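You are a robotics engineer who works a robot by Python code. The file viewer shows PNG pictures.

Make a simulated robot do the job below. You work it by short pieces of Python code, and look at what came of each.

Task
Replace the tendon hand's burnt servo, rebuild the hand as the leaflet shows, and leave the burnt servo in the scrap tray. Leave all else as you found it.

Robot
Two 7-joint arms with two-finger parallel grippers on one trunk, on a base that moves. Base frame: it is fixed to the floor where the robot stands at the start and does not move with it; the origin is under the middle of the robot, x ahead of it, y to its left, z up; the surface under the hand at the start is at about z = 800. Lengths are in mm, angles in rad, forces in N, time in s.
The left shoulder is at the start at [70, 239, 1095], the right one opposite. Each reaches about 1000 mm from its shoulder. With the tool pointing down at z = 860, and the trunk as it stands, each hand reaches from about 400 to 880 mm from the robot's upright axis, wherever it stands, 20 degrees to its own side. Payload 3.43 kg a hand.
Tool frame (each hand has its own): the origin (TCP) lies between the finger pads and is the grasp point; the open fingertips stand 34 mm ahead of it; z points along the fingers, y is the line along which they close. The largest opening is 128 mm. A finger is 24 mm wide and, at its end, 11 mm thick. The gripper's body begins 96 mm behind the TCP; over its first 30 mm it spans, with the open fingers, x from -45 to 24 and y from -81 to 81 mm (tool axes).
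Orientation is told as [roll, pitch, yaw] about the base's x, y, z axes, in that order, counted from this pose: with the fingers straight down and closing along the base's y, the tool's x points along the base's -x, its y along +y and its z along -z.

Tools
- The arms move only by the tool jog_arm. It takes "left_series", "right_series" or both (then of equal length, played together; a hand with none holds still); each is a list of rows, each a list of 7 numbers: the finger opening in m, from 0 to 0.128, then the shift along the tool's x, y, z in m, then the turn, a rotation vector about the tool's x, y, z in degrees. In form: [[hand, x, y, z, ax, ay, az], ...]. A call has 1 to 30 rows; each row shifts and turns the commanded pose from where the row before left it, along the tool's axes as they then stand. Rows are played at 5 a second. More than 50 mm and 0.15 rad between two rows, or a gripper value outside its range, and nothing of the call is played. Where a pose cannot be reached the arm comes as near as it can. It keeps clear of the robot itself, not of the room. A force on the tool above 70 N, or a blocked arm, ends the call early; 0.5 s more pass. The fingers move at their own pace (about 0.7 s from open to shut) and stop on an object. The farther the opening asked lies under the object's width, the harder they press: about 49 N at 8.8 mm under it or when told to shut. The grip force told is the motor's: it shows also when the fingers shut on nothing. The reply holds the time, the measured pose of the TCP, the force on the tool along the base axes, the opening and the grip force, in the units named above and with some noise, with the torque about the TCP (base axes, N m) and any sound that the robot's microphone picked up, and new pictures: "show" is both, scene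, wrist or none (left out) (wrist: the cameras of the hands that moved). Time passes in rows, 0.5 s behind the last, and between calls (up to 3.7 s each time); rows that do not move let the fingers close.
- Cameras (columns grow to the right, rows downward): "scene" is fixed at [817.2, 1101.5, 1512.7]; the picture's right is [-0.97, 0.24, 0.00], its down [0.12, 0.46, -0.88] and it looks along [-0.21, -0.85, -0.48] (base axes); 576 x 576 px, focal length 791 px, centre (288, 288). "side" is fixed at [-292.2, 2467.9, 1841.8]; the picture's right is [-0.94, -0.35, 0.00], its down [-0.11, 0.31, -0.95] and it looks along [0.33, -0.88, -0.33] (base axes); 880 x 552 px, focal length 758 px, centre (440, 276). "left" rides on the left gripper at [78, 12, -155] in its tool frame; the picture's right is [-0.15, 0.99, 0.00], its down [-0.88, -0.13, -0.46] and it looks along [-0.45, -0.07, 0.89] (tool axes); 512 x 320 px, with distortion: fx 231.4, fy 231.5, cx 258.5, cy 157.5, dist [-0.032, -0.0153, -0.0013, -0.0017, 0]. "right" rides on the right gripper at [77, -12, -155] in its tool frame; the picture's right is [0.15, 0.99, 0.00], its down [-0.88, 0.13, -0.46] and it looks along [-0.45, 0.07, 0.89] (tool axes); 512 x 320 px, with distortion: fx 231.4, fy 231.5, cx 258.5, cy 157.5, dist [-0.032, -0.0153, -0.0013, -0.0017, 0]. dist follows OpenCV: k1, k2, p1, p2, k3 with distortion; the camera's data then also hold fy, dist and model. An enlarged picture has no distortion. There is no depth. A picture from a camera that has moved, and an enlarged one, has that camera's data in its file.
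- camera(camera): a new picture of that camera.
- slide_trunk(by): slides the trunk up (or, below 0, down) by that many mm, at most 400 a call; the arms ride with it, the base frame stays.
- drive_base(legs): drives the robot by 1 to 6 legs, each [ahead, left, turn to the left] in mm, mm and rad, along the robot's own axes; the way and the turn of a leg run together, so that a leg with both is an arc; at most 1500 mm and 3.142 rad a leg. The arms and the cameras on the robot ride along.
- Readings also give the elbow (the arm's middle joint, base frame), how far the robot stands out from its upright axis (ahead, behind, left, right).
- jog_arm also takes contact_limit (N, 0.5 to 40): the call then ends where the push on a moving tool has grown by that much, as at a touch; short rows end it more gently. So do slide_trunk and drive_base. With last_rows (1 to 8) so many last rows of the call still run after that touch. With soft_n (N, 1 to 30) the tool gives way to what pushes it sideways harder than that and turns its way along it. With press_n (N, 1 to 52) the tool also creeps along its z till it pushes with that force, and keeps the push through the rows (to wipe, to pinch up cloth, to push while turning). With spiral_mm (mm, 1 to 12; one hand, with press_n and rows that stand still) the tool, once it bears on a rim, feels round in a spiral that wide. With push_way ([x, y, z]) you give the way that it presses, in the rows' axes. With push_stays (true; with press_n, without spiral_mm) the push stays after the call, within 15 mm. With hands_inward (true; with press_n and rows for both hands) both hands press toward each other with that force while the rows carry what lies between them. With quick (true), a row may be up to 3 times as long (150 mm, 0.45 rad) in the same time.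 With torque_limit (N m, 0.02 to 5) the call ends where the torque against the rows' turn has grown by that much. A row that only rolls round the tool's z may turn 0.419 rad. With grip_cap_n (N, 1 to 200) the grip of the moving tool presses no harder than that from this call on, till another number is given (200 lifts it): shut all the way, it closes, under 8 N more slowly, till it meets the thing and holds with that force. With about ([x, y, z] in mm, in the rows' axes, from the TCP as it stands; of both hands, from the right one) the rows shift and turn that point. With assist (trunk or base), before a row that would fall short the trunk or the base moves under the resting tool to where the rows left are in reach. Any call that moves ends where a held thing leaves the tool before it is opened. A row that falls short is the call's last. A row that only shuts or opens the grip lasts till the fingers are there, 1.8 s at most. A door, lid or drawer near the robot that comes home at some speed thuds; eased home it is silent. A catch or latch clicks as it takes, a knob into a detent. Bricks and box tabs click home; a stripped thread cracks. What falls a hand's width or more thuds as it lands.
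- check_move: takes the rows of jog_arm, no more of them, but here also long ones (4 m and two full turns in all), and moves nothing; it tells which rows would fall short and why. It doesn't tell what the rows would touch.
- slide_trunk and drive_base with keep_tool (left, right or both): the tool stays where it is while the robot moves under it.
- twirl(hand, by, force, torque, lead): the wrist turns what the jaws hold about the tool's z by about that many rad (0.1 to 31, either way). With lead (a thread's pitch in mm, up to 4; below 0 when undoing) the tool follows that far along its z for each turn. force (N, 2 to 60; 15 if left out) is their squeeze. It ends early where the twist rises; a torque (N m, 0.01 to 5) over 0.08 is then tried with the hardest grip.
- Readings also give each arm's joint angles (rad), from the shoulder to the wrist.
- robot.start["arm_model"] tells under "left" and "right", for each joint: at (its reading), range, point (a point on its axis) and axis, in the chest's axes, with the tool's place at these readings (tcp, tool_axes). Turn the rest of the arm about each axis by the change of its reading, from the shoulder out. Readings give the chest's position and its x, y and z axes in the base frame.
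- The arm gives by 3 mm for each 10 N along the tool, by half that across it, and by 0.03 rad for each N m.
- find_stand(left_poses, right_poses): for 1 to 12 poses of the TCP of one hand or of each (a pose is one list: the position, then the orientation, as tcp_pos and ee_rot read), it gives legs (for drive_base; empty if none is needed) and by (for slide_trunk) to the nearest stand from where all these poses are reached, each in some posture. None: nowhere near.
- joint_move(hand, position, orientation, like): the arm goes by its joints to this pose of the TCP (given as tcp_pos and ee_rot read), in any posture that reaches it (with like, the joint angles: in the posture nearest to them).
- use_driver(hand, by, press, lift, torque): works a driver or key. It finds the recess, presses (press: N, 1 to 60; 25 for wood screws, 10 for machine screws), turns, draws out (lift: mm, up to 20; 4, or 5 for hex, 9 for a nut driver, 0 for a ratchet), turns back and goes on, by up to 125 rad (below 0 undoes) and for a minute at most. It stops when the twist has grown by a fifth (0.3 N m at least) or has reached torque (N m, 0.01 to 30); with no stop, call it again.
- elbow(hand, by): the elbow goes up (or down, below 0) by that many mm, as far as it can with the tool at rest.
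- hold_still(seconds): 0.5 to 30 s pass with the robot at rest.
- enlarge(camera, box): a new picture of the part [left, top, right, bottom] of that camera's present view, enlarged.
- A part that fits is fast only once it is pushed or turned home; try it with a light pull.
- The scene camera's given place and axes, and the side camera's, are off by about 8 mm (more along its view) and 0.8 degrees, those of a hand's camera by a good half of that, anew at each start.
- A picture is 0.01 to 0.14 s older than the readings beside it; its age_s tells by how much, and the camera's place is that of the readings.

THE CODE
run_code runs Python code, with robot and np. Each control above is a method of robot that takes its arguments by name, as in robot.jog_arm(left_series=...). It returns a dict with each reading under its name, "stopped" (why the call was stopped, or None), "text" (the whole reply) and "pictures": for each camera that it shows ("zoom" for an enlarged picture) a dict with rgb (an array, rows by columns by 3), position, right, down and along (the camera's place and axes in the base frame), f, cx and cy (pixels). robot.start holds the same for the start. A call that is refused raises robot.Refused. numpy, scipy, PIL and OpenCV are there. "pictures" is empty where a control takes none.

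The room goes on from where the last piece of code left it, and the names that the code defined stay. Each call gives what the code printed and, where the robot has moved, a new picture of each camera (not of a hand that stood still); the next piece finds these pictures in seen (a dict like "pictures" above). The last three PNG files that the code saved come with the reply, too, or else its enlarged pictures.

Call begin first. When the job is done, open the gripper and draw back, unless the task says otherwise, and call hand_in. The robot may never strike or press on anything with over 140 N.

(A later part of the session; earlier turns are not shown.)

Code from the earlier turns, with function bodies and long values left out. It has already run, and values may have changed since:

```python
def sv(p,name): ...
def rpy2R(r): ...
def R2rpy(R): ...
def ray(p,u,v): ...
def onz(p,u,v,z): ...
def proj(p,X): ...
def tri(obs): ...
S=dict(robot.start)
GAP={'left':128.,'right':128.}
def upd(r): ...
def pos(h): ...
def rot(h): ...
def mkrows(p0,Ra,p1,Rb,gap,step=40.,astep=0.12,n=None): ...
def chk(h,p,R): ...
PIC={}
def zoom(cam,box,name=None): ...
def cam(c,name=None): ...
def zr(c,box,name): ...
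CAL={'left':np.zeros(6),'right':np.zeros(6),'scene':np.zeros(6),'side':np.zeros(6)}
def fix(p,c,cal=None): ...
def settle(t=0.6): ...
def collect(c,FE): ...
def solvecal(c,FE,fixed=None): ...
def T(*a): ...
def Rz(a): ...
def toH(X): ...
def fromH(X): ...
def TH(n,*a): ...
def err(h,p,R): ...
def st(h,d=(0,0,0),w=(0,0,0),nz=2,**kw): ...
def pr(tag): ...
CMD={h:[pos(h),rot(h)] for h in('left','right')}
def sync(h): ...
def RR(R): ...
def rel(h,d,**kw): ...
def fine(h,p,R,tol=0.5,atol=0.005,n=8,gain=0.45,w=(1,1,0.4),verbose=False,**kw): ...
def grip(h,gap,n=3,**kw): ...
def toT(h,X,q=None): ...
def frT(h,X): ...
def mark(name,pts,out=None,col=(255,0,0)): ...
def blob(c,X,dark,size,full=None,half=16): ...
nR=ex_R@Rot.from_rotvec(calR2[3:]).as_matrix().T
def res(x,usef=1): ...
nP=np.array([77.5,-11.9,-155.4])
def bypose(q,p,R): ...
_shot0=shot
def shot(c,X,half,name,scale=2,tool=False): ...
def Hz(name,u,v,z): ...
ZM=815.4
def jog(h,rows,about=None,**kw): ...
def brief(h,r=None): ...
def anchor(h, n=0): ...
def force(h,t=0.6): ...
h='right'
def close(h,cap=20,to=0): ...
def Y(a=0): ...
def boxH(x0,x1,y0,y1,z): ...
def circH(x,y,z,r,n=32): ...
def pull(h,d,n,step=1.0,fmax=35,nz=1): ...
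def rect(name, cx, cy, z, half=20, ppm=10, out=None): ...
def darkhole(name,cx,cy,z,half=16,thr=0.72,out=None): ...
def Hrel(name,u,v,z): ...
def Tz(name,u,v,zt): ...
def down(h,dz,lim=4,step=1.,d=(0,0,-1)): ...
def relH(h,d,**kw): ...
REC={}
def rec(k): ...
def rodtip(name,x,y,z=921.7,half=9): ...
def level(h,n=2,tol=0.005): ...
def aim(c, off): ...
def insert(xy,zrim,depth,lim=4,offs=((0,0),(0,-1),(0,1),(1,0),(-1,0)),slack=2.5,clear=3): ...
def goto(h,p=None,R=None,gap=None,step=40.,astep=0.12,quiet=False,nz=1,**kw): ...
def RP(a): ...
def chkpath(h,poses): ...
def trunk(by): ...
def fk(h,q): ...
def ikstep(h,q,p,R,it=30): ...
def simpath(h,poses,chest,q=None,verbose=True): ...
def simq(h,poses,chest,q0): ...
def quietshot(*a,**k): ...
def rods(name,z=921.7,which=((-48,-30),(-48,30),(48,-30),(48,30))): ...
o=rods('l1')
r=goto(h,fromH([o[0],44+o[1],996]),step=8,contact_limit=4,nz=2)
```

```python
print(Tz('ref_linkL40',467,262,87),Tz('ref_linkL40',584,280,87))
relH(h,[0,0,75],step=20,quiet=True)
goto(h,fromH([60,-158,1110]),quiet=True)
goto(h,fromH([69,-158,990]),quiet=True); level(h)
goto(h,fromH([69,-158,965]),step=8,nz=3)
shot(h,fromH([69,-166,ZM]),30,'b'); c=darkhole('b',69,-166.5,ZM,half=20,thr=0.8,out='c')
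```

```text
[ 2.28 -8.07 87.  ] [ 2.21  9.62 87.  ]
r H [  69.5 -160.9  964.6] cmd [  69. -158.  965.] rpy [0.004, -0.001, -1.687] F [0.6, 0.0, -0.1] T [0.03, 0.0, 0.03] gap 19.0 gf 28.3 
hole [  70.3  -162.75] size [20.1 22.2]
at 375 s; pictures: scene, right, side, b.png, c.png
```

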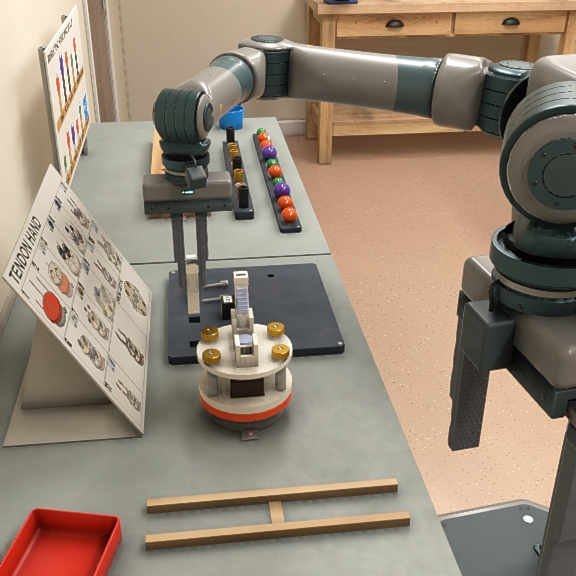

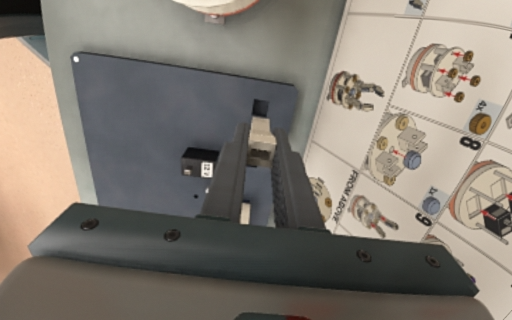

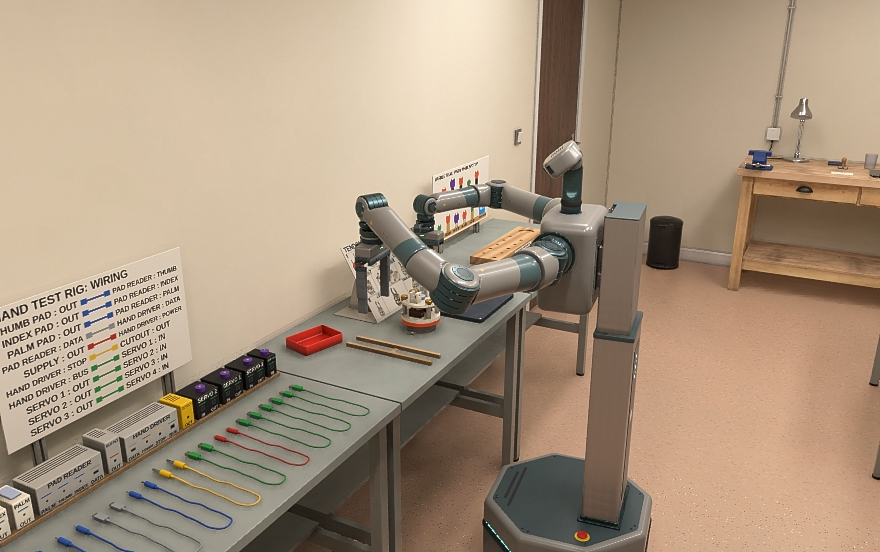

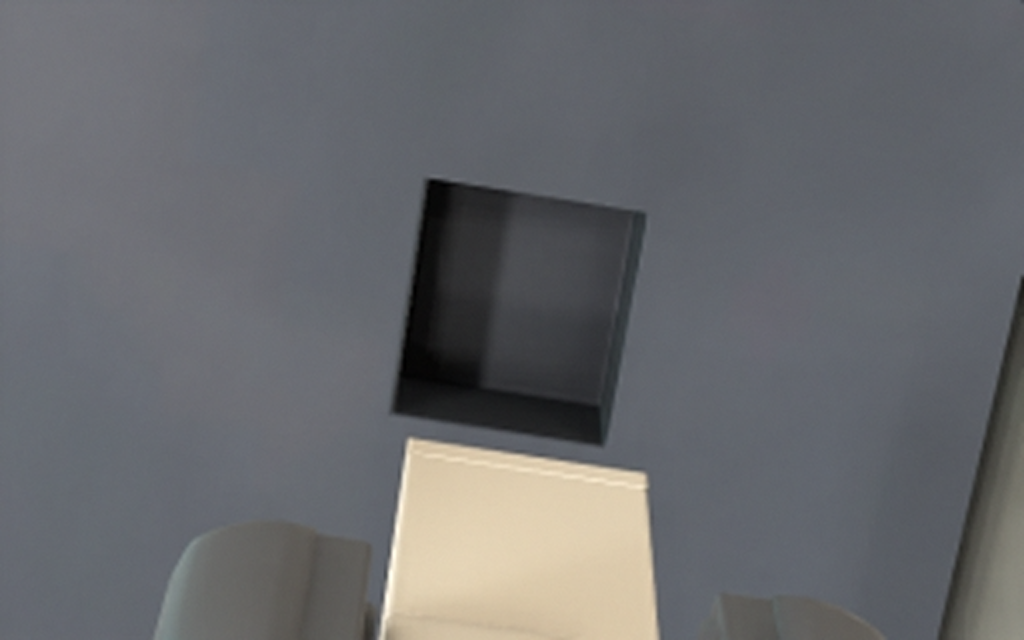

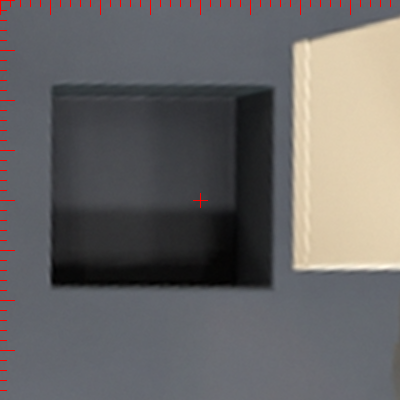

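```python
a,b=Tz('b',409,438,87),Tz('b',647,473,87); print(a,b)
off=(a+b)/2+[-10,0,0]; xy=aim(c,off); print(xy)
print(insert(xy,ZM+87,14,slack=4)); print(force(h))
shot('scene',fromH([69,-166,850]),60,'sc',scale=1)
```

```text
[ 1.93 -8.55 87.  ] [ 1.99  9.4  87.  ]
[  69.53 -154.62]
TOUCH
try (0, 0) z 892.3 F [-0.1, -0.1, 0.1]
r H [  69.2 -155.8  892.3] cmd [  69.5 -154.6  892.3] rpy [0.004, -0.001, -1.687] F [-0.1, -0.1, 0.1] T [0.0, 0.02, 0.0] gap 19.0 gf 27.8 STOPPED
True
[ 0.27  0.21 -0.4 ]
at 384 s; pictures: scene, right, side, sc.png
```

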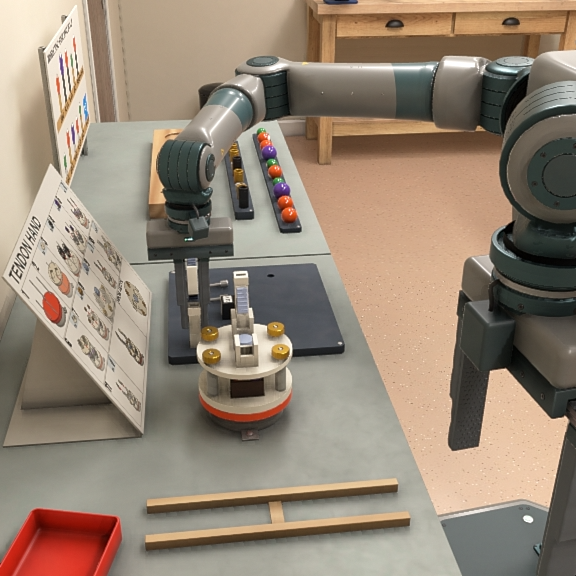

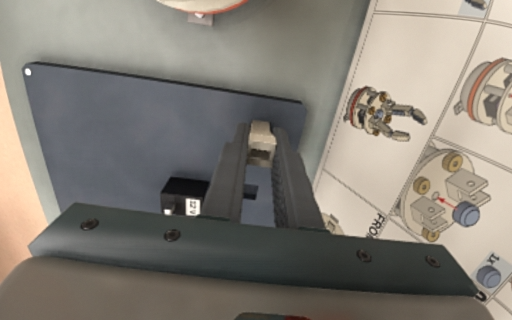

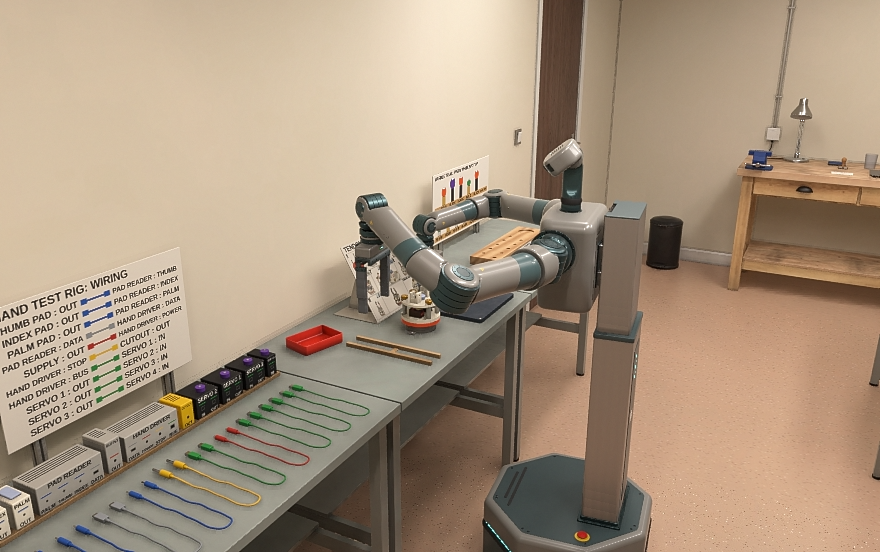

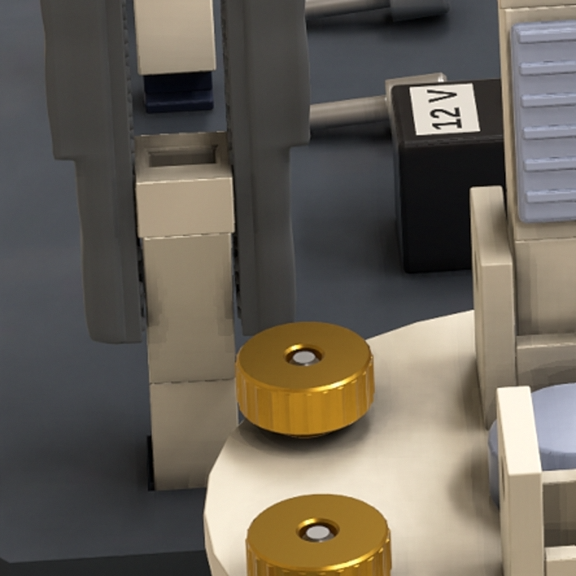

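```python
rec('linkL_mat'); grip(h,36,3); settle(); quietshot(h,[0,0,50],45,'ref_linkL_mat',tool=True)
relH(h,[0,0,70],step=12,quiet=True)
goto(h,fromH([20,-130,1075]),quiet=True)
goto(h,fromH([0,-44,1075]),quiet=True); level(h)
goto(h,fromH([0,-44,1045]),step=8,nz=3)
quietshot(h,fromH([0,-30,950]),50,'l1'); o=rods('l1')
goto(h,fromH([o[0],-44+o[1],1045]),quiet=True,step=4)
r=goto(h,fromH([o[0],-44+o[1],996]),step=8,contact_limit=4,nz=2)
assert not r['stopped']
close(h,30); print(force(h)); rec('linkR_hand')
shot(h,[10,0,50],50,'ref_linkR',tool=True); REC['linkR_hand']['o']=rods('ref_linkR')
r=relH(h,[0,0,40],step=3,nz=2,contact_limit=8)
assert not r['stopped']
quietshot(h,[10,0,70],50,'ref_linkR40',tool=True); print(rods('ref_linkR40'))
relH(h,[0,0,30],step=20,quiet=True)
goto(h,fromH([20,-255,1060]),quiet=True)
goto(h,fromH([69,-255,1010]),quiet=True); level(h)
goto(h,fromH([69,-255,985]),step=8,nz=3)
shot(h,fromH([69,-250,ZM]),35,'b'); c=darkhole('b',69,-247,ZM,half=20,thr=0.8)
```

```text
r H [  69.1 -155.4  890.8] cmd [  69.5 -154.6  892.3] rpy [0.003, -0.002, -1.687] F [-0.7, 0.1, 0.2] T [-0.02, -0.01, 0.03] gap 35.7 gf 0.1 
r H [  -0.5  -44.9 1045.3] cmd [  -0.  -44. 1045.] rpy [0.003, -0.002, -1.687] F [-0.2, 0.3, -0.1] T [0.0, 0.01, 0.01] gap 35.7 gf 0.0 
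rod -48 -30 [2.35 1.65] 209
rod 48 -30 [2.25 1.15] 102
r H [  1.8 -44.7 995.5] cmd [  2.3 -42.6 996. ] rpy [0.003, -0.002, -1.687] F [0.4, -0.2, 0.3] T [0.02, 0.0, 0.01] gap 35.7 gf 0.1 
r H [  1.4 -43.7 995.4] cmd [  2.3 -42.6 996. ] rpy [-0.001, 0.002, -1.688] F [0.1, -0.6, -0.2] T [-0.05, 0.0, -0.02] gap 18.8 gf 28.2 
[-0.22 -0.74  0.26]
rod -48 -30 [1.25 3.25] 203
rod 48 -30 [1.25 2.65] 103
r H [   3.   -43.8 1037.2] cmd [   2.3  -42.6 1036. ] rpy [-0.001, 0.004, -1.688] F [-0.8, -0.7, -0.4] T [-0.01, 0.0, 0.0] gap 18.8 gf 28.3 
rod -48 -30 [1.05 2.85] 205
rod 48 -30 [0.85 2.35] 106
[0.95 2.6 ]
r H [  68.  -256.1  984.9] cmd [  69. -255.  985.] rpy [-0.001, 0.004, -1.688] F [-0.7, -0.1, -0.5] T [0.01, 0.01, 0.0] gap 18.8 gf 28.1 
hole [  70.45 -242.65] size [20.2 22.2]
at 406 s; pictures: scene, right, side, ref_linkR.png, b.png
```

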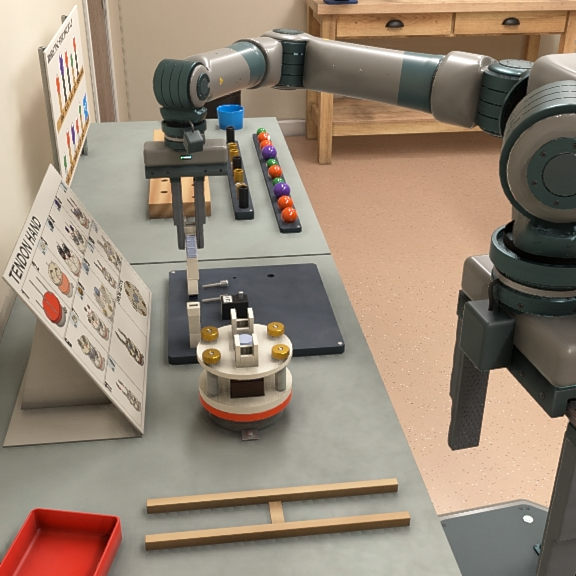

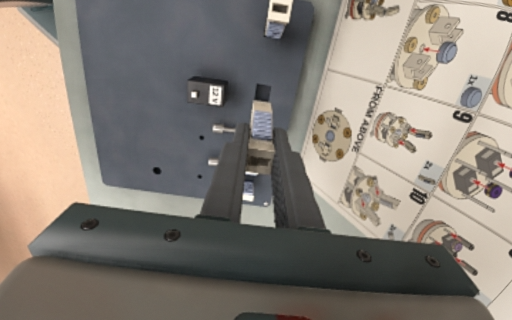

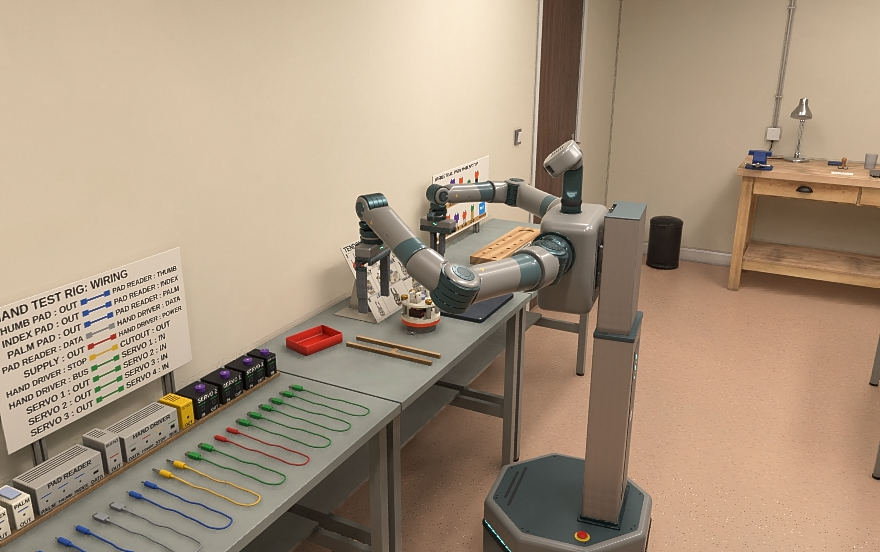

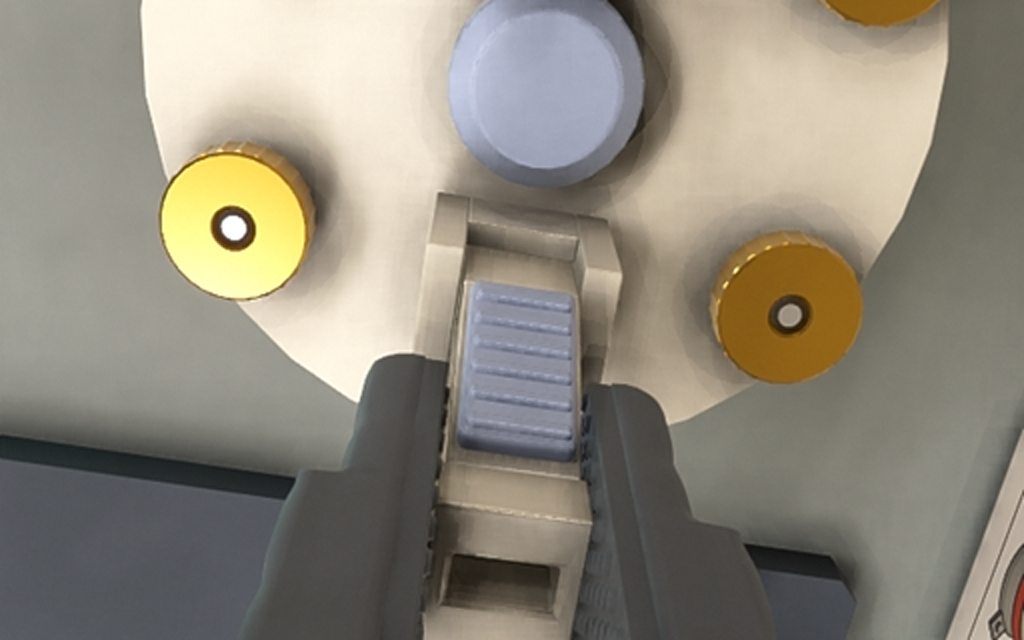

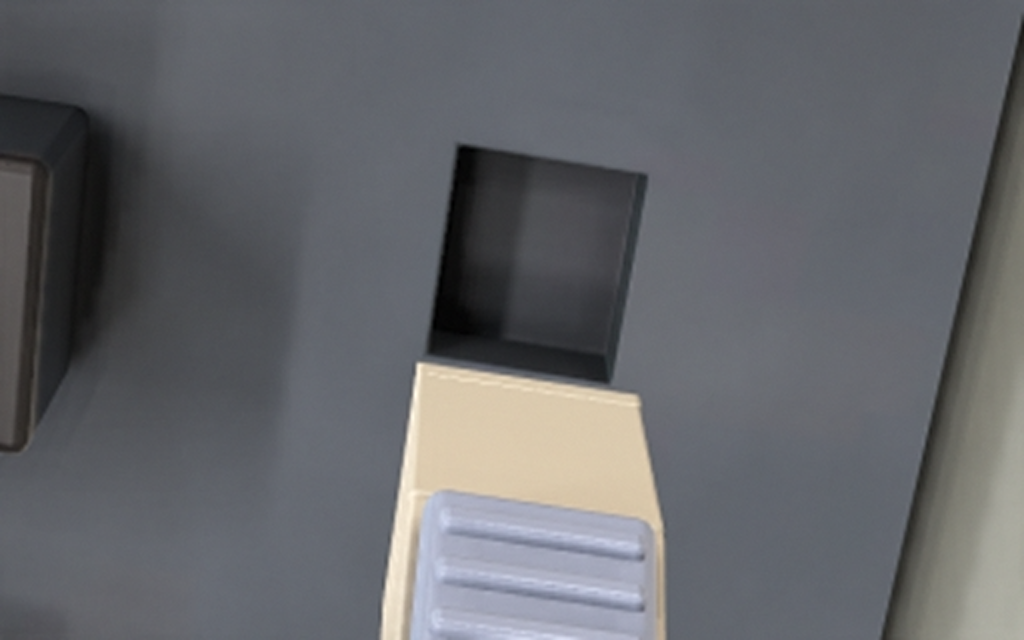

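```python
a,b=Tz('b',417,362,87),Tz('b',639,395,87); print(a,b)
off=(a+b)/2+[-10,0,0]; xy=aim(c,off); print(xy)
ok=insert(xy,ZM+87,14,slack=4); print(ok,force(h)); assert ok
rec('linkR_mat'); grip(h,36,3); settle(); quietshot(h,[10,0,50],50,'ref_linkR_mat',tool=True)
relH(h,[0,0,70],step=12,quiet=True)
goto(h,fromH([20,-200,1020]),quiet=True)
goto(h,fromH([1,2.5,1020]),gap=44,quiet=True); level(h)
goto(h,fromH([1,2.5,990]),step=8,nz=3)
quietshot(h,fromH([0,10,922]),50,'l1'); o=rods('l1')
goto(h,fromH([o[0],o[1],990]),quiet=True,step=4)
r=goto(h,fromH([o[0],o[1],944.5]),step=6,contact_limit=4,nz=2)
shot(h,fromH([0,5,922]),45,'l2'); print(rods('l2'))
```

```text
[ 19.59 -10.16  87.  ] [19.69  7.92 87.  ]
[  71.65 -252.64]
TOUCH
try (0, 0) z 891.7 F [0.4, 0.4, -0.4]
r H [  69.7 -253.7  891.7] cmd [  71.6 -252.6  891.7] rpy [-0.001, 0.004, -1.688] F [0.4, 0.4, -0.4] T [0.02, 0.01, 0.0] gap 18.8 gf 27.8 STOPPED
True [ 0.45  0.27 -0.21]
r H [  69.9 -253.3  891.6] cmd [  71.6 -252.6  891.7] rpy [-0.001, 0.002, -1.688] F [0.2, 0.6, 0.3] T [0.0, -0.03, -0.02] gap 36.1 gf 0.1 
r H [  0.2   2.4 990.8] cmd [  1.    2.5 990. ] rpy [-0.003, 0.0, -1.688] F [-0.3, -0.2, 0.4] T [-0.01, 0.0, 0.02] gap 44.0 gf 0.1 
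rod -48 30 [3.15 2.15] 203
rod 48 30 [2.75 1.55] 100
r H [  3.3   1.3 943.9] cmd [  3.    1.9 944.5] rpy [-0.003, 0.0, -1.688] F [-0.1, 0.3, 0.5] T [0.01, -0.02, 0.04] gap 44.0 gf 0.0 
rod -48 30 [2.35 2.75] 206
rod 48 30 [2.25 2.15] 111
[2.3  2.45]
at 427 s; pictures: scene, right, side, l2.png
```

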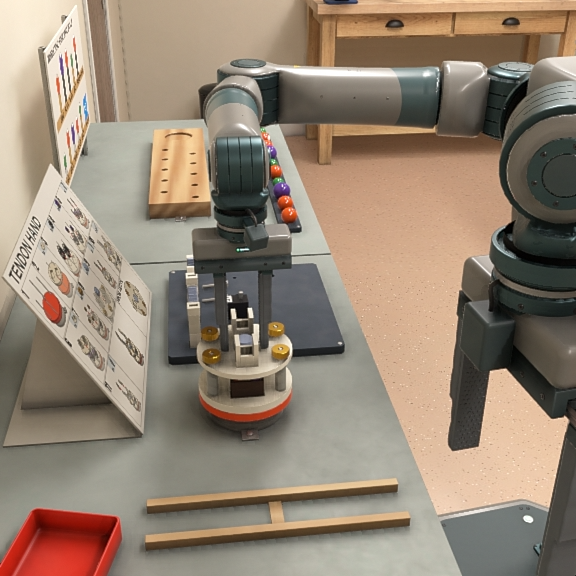

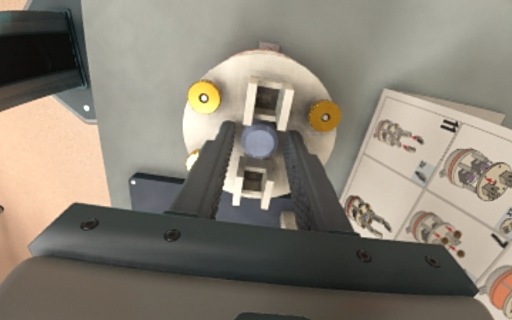

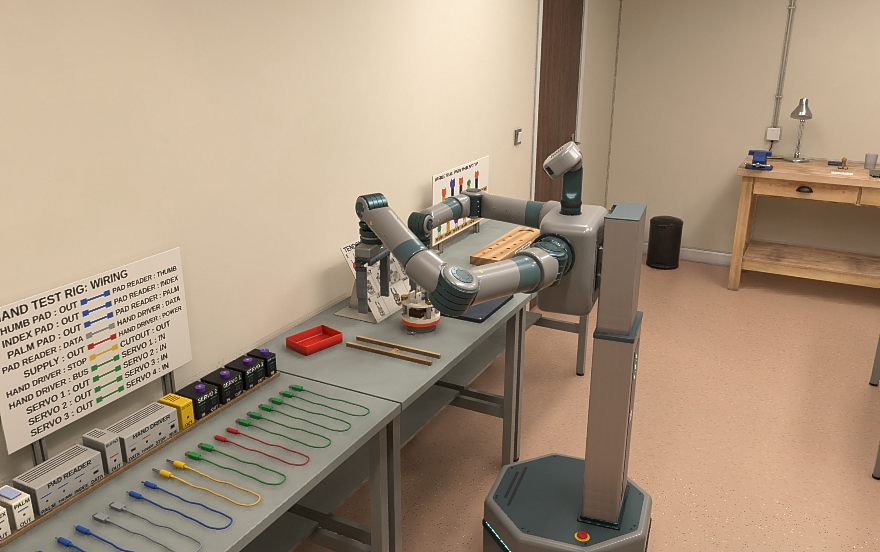

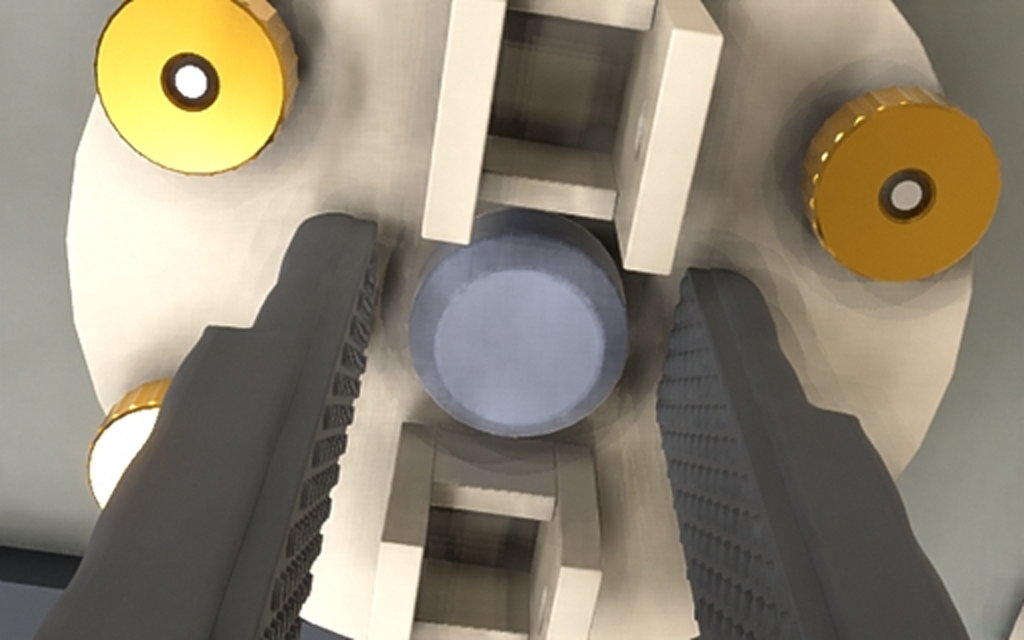

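```python
relH(h,[-0.5,0.5,0],quiet=True)
close(h,30); print(force(h)); rec('palm_hand')
quietshot(h,fromH([0,5,922]),45,'ref_palm'); REC['palm_hand']['o']=rods('ref_palm')
pull(h,[0,0,1],8,1.5,fmax=25)
relH(h,[0,0,38],step=4,nz=2,contact_limit=8)
shot(h,fromH([0,0,922]),45,'ref_palm50'); print(rods('ref_palm50'))
shot('scene',fromH([0,0,950]),50,'sc',scale=1)
```

```text
r H [  2.5   1.6 944. ] cmd [  2.5   2.4 944.5] rpy [-0.001, 0.002, -1.688] F [1.3, -0.6, 0.1] T [-0.11, 0.02, 0.04] gap 30.5 gf 29.2 
[ 1.06 -0.25 -0.1 ]
rod -48 -30 [1.95 2.65] 182
rod -48 30 [2.35 2.65] 208
rod 48 30 [2.25 2.05] 109
0 H [  2.6   1.5 944. ] cmd [  2.5   2.4 946. ] F(H) [ 0.7 -0.  -3.7] T [-0.04  0.02 -0.02] gap 30.5
  extra {'heard': 'pop'}
1 H [  2.3   0.3 947.6] cmd [  2.5   2.4 947.5] F(H) [-0.2  0.2  1. ] T [-0.04  0.05  0.  ] gap 30.5
2 H [  0.6   1.4 948.5] cmd [  2.5   2.4 949. ] F(H) [-0.5  0.  -0.7] T [-0.01  0.03  0.01] gap 30.5
3 H [  1.7   1.3 951.5] cmd [  2.5   2.4 950.5] F(H) [ 1.1  0.1 -1. ] T [ 0.02 -0.02  0.02] gap 30.5
4 H [  1.9   2.3 952.6] cmd [  2.5   2.4 952. ] F(H) [0.6 0.1 0.3] T [-0.01  0.01  0.02] gap 30.5
5 H [  2.6  -0.1 954. ] cmd [  2.5   2.4 953.5] F(H) [ 1.2 -0.1  0. ] T [-0.01 -0.02  0.02] gap 30.5
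6 H [  2.5   1.2 955.3] cmd [  2.5   2.4 955. ] F(H) [ 0.2 -0.3  0.8] T [ 0.   -0.01 -0.01] gap 30.5
7 H [  1.    1.  956.8] cmd [  2.5   2.4 956.5] F(H) [ 0.4 -0.1 -0.1] T [ 0.01 -0.03  0.  ] gap 30.5
r H [  1.8  -1.2 995.4] cmd [  2.5   2.4 994.5] rpy [0.0, 0.006, -1.688] F [-0.1, -0.1, -0.7] T [0.0, -0.03, -0.02] gap 30.5 gf 29.1 
rod -48 -30 [2.65 3.85] 182
rod -48 30 [3.05 3.55] 208
rod 48 30 [2.45 2.95] 110
[2.65 3.55]
at 437 s; pictures: scene, right, side, ref_palm50.png, sc.png
```

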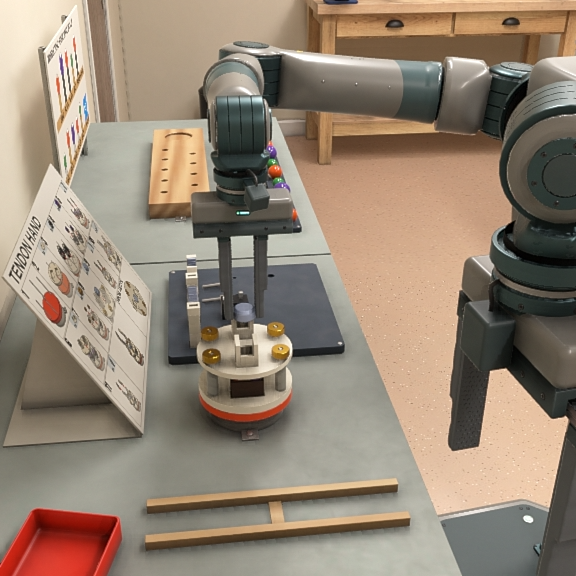

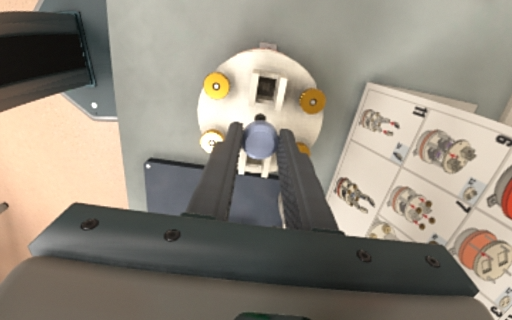

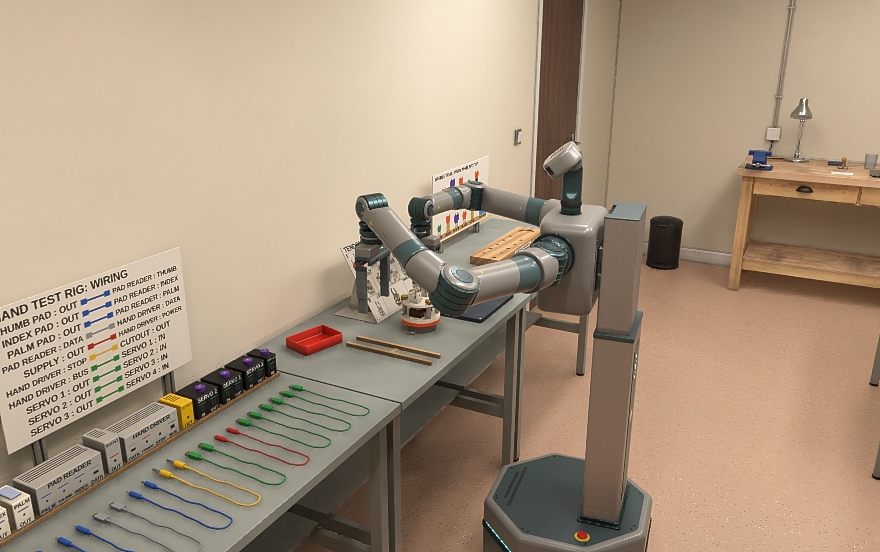

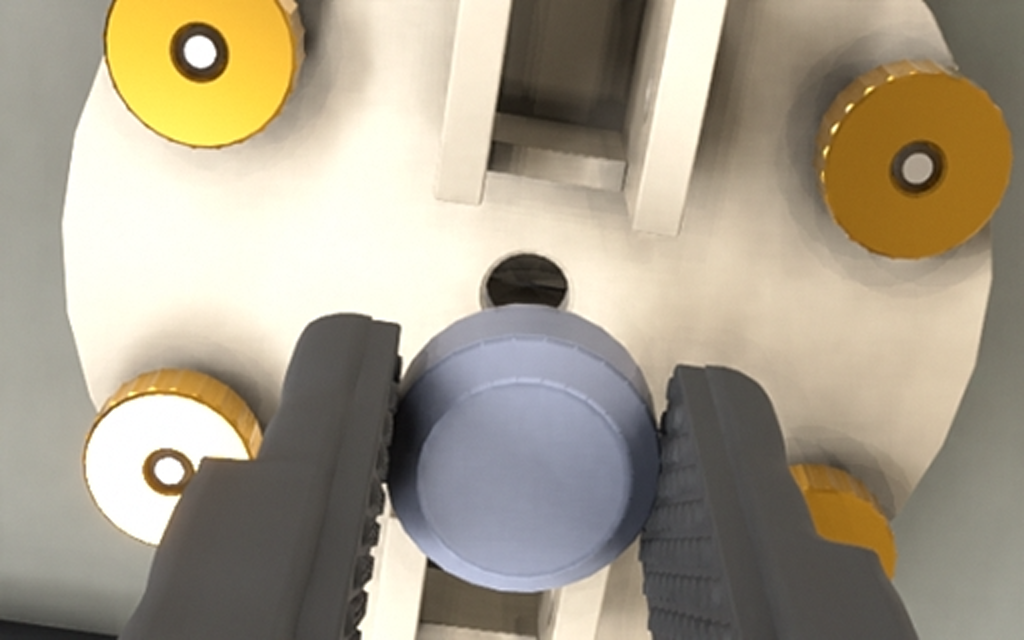

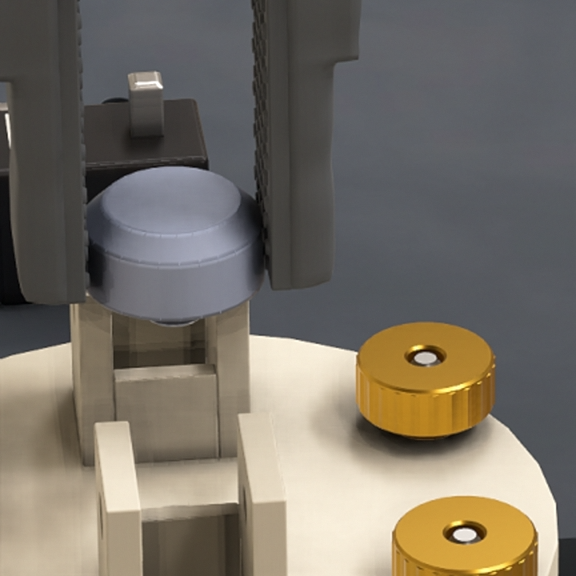

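```python
relH(h,[0,0,20],quiet=True)
goto(h,fromH([-80,-390,1000]),quiet=True)
goto(h,fromH([-80,-390,955]),quiet=True); level(h)
goto(h,fromH([-80,-390,930]),step=8,nz=3)
shot(h,fromH([-82,-393,ZM]),30,'b',scale=1); c=darkhole('b',-81,-391,ZM,half=16,thr=0.85)
xy=aim(c,[-0.1,-0.2,42]); ok=insert(xy,ZM+43.5,8,slack=3.5); print(ok,force(h)); assert ok
rec('palm_mat'); grip(h,44,3); settle(); shot(h,[0,0,30],35,'ref_palm_mat',tool=True,scale=1)
relH(h,[0,0,60],step=12,quiet=True)
goto(h,fromH([-70,-200,1010]),quiet=True)
goto(h,fromH([-46,-27,1010]),gap=34,quiet=True); level(h)
goto(h,fromH([-46,-27,985]),step=8,nz=3)
shot(h,fromH([-48,-30,922]),35,'l1',scale=1); o=rods('l1')
```

```text
r H [ -81.7 -390.7  928.5] cmd [ -80. -390.  930.] rpy [0.003, 0.002, -1.687] F [-0.3, 0.0, -0.1] T [0.02, 0.02, -0.01] gap 30.5 gf 29.3 
hole [ -81.25 -392.05] size [14.  13.8]
TOUCH
try (0, 0) z 852.0 F [-0.7, 0.1, -0.5]
r H [ -81.  -393.2  852. ] cmd [ -81.2 -392.   852. ] rpy [0.003, 0.002, -1.687] F [-0.7, 0.1, -0.5] T [0.0, -0.02, -0.01] gap 30.5 gf 28.9 STOPPED
True [0.15 0.25 0.  ]
r H [ -81.3 -392.7  851.8] cmd [ -81.2 -392.   852. ] rpy [0.003, 0.002, -1.687] F [-0.5, 1.0, 0.2] T [0.03, 0.03, -0.01] gap 43.7 gf 0.0 
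r H [-46.5 -26.5 986. ] cmd [-46. -27. 985.] rpy [0.0, -0.001, -1.69] F [-0.3, -0.2, 0.1] T [-0.05, 0.02, 0.01] gap 34.3 gf 0.1 
rod -48 -30 [1.55 2.75] 219
at 461 s; pictures: scene, right, side, b.png, ref_palm_mat.png, l1.png
```

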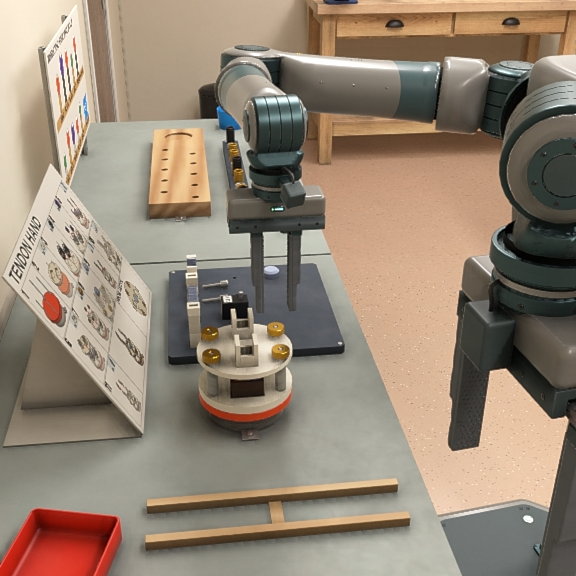

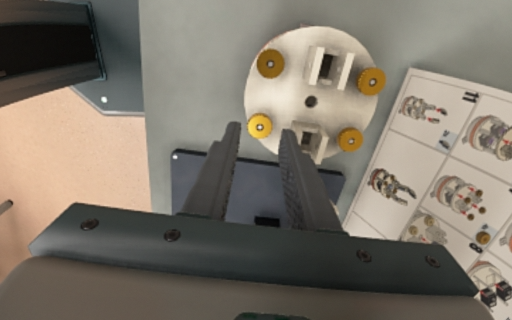

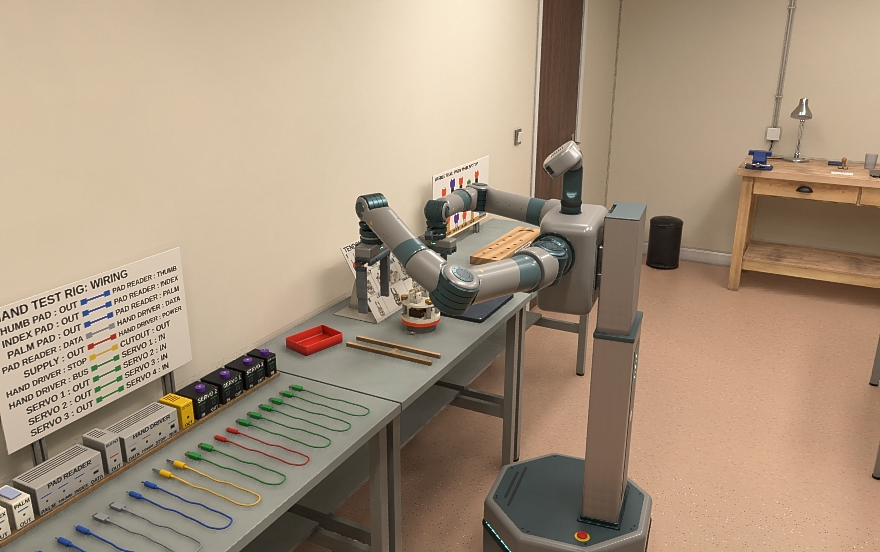

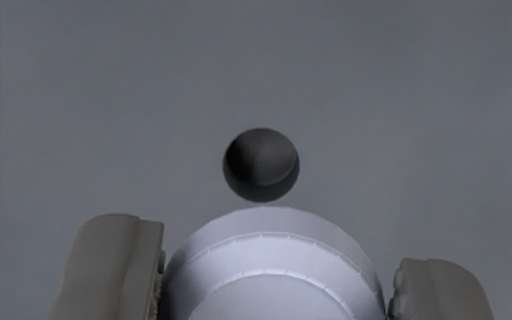

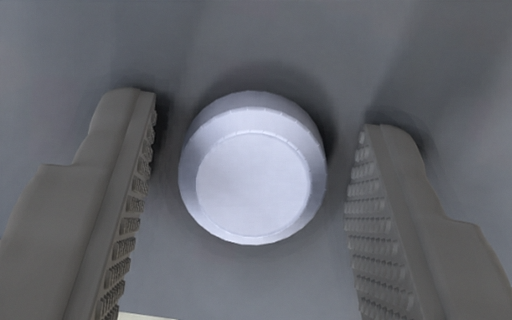

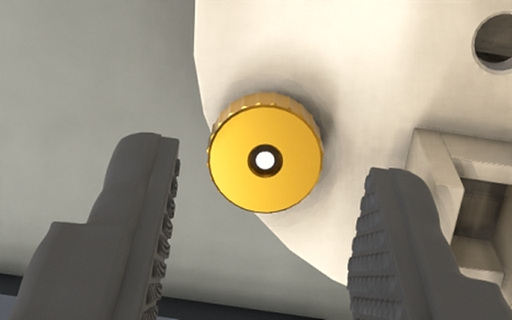

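```python
def onnut(x,y,z=945.5,zrod=921.7):
    quietshot(h,fromH([x,y,zrod]),35,'l1'); o=rods('l1',zrod,[(x,y)])
    xy=aim(np.array([x,y])+o,[0,0,28]); z0=toH(CMD[h][0])[2]
    goto(h,fromH([*xy,z0]),quiet=True,step=4)
    r=goto(h,fromH([*xy,z]),step=6,contact_limit=4,nz=2); assert not r['stopped']
    quietshot(h,fromH([x,y,zrod]),35,'l1'); o=rods('l1',zrod,[(x,y)])
    xy=aim(np.array([x,y])+o,[0,0,24]); goto(h,fromH([*xy,z]),nz=2)
def turn(h,a,dz=0,n=None,**kw):
    n=n or max(1,int(np.ceil(abs(a)/0.2)))
    return jog(h,[[GAP[h]/1000,0,0,dz/n/1000,0,0,float(np.degrees(a/n))]]*n+[[GAP[h]/1000,0,0,0,0,0,0]]*2,**kw)
onnut(-48,-30)
shot('scene',fromH([-48,-30,925]),30,'sc0',scale=1)
close(h,30); print(force(h)); rec('nut1')
for a in(-0.15,-0.15,-0.3,-0.6,-0.6):
    turn(h,a); brief(h)
shot('scene',fromH([-48,-30,925]),30,'sc',scale=1)
```

```text
rod -48 -30 [1.55 2.75] 220
r H [-47.4 -28.1 947.7] cmd [-46.4 -27.2 945.5] rpy [0.0, -0.001, -1.69] F [0.2, 0.0, -0.3] T [0.01, 0.0, 0.02] gap 34.3 gf 0.0 
rod -48 -30 [2.15 3.85] 214
r H [-46.4 -27.7 947.1] cmd [-45.8 -26.1 945.5] rpy [0.0, -0.001, -1.69] F [0.1, -0.2, 0.2] T [0.0, -0.01, 0.01] gap 34.3 gf 0.0 
r H [-46.3 -27.7 947.3] cmd [-45.8 -26.1 945.5] rpy [0.0, 0.006, -1.688] F [1.2, -1.2, 0.8] T [-0.02, 0.02, -0.01] gap 24.2 gf 27.7 
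[ 0.77 -0.5   2.67]
r H [-46.5 -27.8 947.3] cmd [-45.8 -26.1 945.5] rpy [-0.002, 0.005, -1.547] F [0.7, -0.8, 2.1] T [-0.03, -0.04, -0.07] gap 24.2 gf 27.1 
r H [-46.7 -27.8 947.3] cmd [-45.8 -26.1 945.5] rpy [-0.001, 0.004, -1.392] F [0.6, -0.3, 3.9] T [-0.01, -0.03, -0.11] gap 24.2 gf 27.1 
r H [-48.  -28.2 948. ] cmd [-45.8 -26.1 945.5] rpy [0.002, 0.0, -1.094] F [-1.9, -0.8, 4.0] T [0.0, -0.04, -0.06] gap 24.2 gf 27.5 
r H [-48.5 -28.7 948. ] cmd [-45.8 -26.1 945.5] rpy [-0.004, -0.001, -0.496] F [-2.2, -3.1, 3.5] T [0.0, -0.01, -0.05] gap 24.2 gf 27.5 
r H [-47.8 -29.7 948.9] cmd [-45.8 -26.1 945.5] rpy [-0.003, 0.004, 0.113] F [-5.1, -4.0, 4.1] T [-0.12, 0.19, -0.04] gap 24.2 gf 27.4
at 472 s; pictures: scene, right, side, sc0.png, sc.png
```

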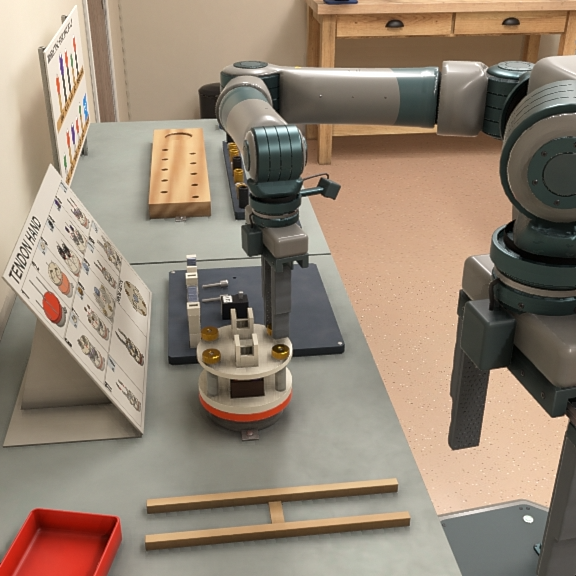

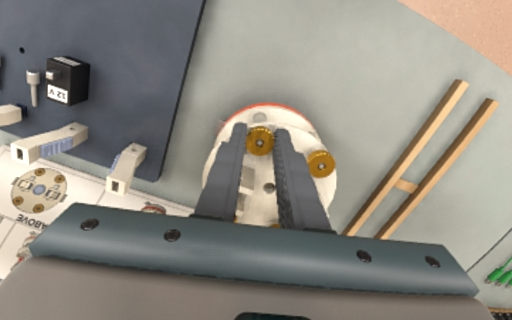

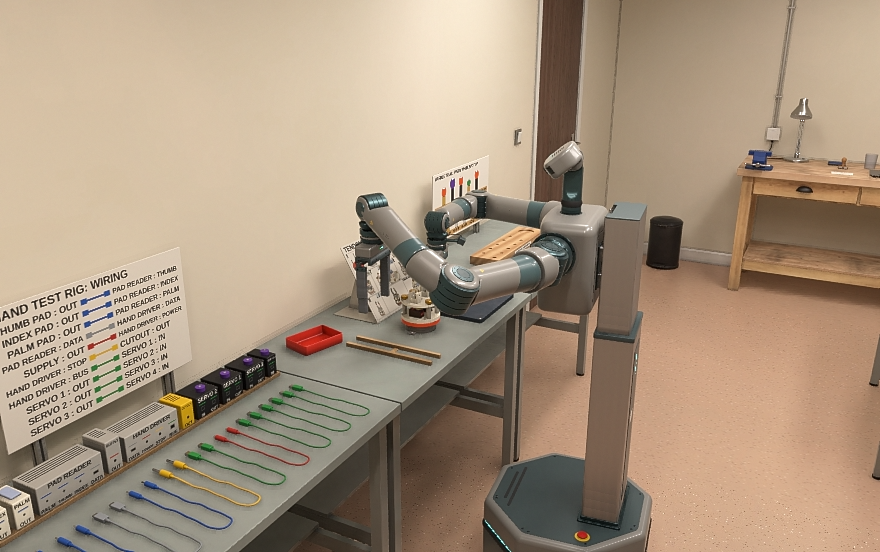

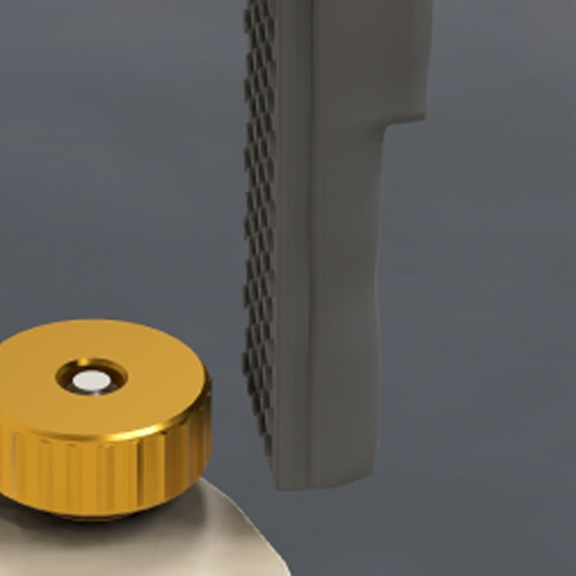

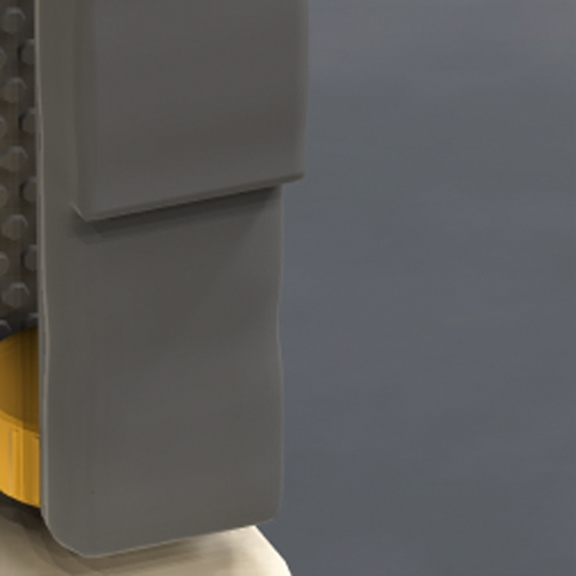

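```python
q=PIC['sc0']; u,v=proj(q,fromH([-48,-30,921.7])); CAL['scene']=np.array([0,0,0,(380-v)/q['f'],-(92-u)/q['f'],0])
print(proj(fix(q,'scene'),fromH([-48,-30,921.7])))
def shot(c,X,half,name,scale=2,tool=False):
    if tool: X=CMD[c][0]+rot(c)@np.array(X,float)
    q=_shot0(c,X,half,name,scale)
    if c=='right':
        R=rot(c); p=CMD[c][0].copy()
        pc=q['position']-R@(nP+nR@CAL[c][:3]); q['true']=(pc+pos(c))/2
        p[2]=0.85*q['true'][2]+0.15*p[2]
        b=bypose(q,p,R)
        for k in('position','right','down','along'): q[k]=b[k]
        q['tcp']={c:(p,R)}
    return q
grip(h,33,3); turn(h,1.8); brief(h)
zoom('scene',[0,0,1,1]) if False else None
q0=PIC['sc0']; 
shot('scene',fromH([-48,-30,925]),30,'sc',scale=1)
shot(h,fromH([-48,-30,922]),25,'l1'); print(rods('l1',921.7,[(-48,-30)]),toH(PIC['l1']['true']))
```

```text
[ 91.97 380.19]
r H [-48.  -29.6 949.1] cmd [-45.8 -26.1 945.5] rpy [-0.005, 0.009, 0.116] F [-0.5, 0.2, -0.4] T [0.01, 0.0, 0.02] gap 32.8 gf 0.1 
r H [-45.5 -28.2 947.1] cmd [-45.8 -26.1 945.5] rpy [-0.001, -0.002, -1.693] F [0.4, -0.5, -0.7] T [-0.01, 0.0, 0.0] gap 32.8 gf 0.2 
rod -48 -30 [0.85 3.75] 226
[0.85 3.75] [-45.16 -28.49 946.97]
at 476 s; pictures: scene, right, side, sc.png, l1.png
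```

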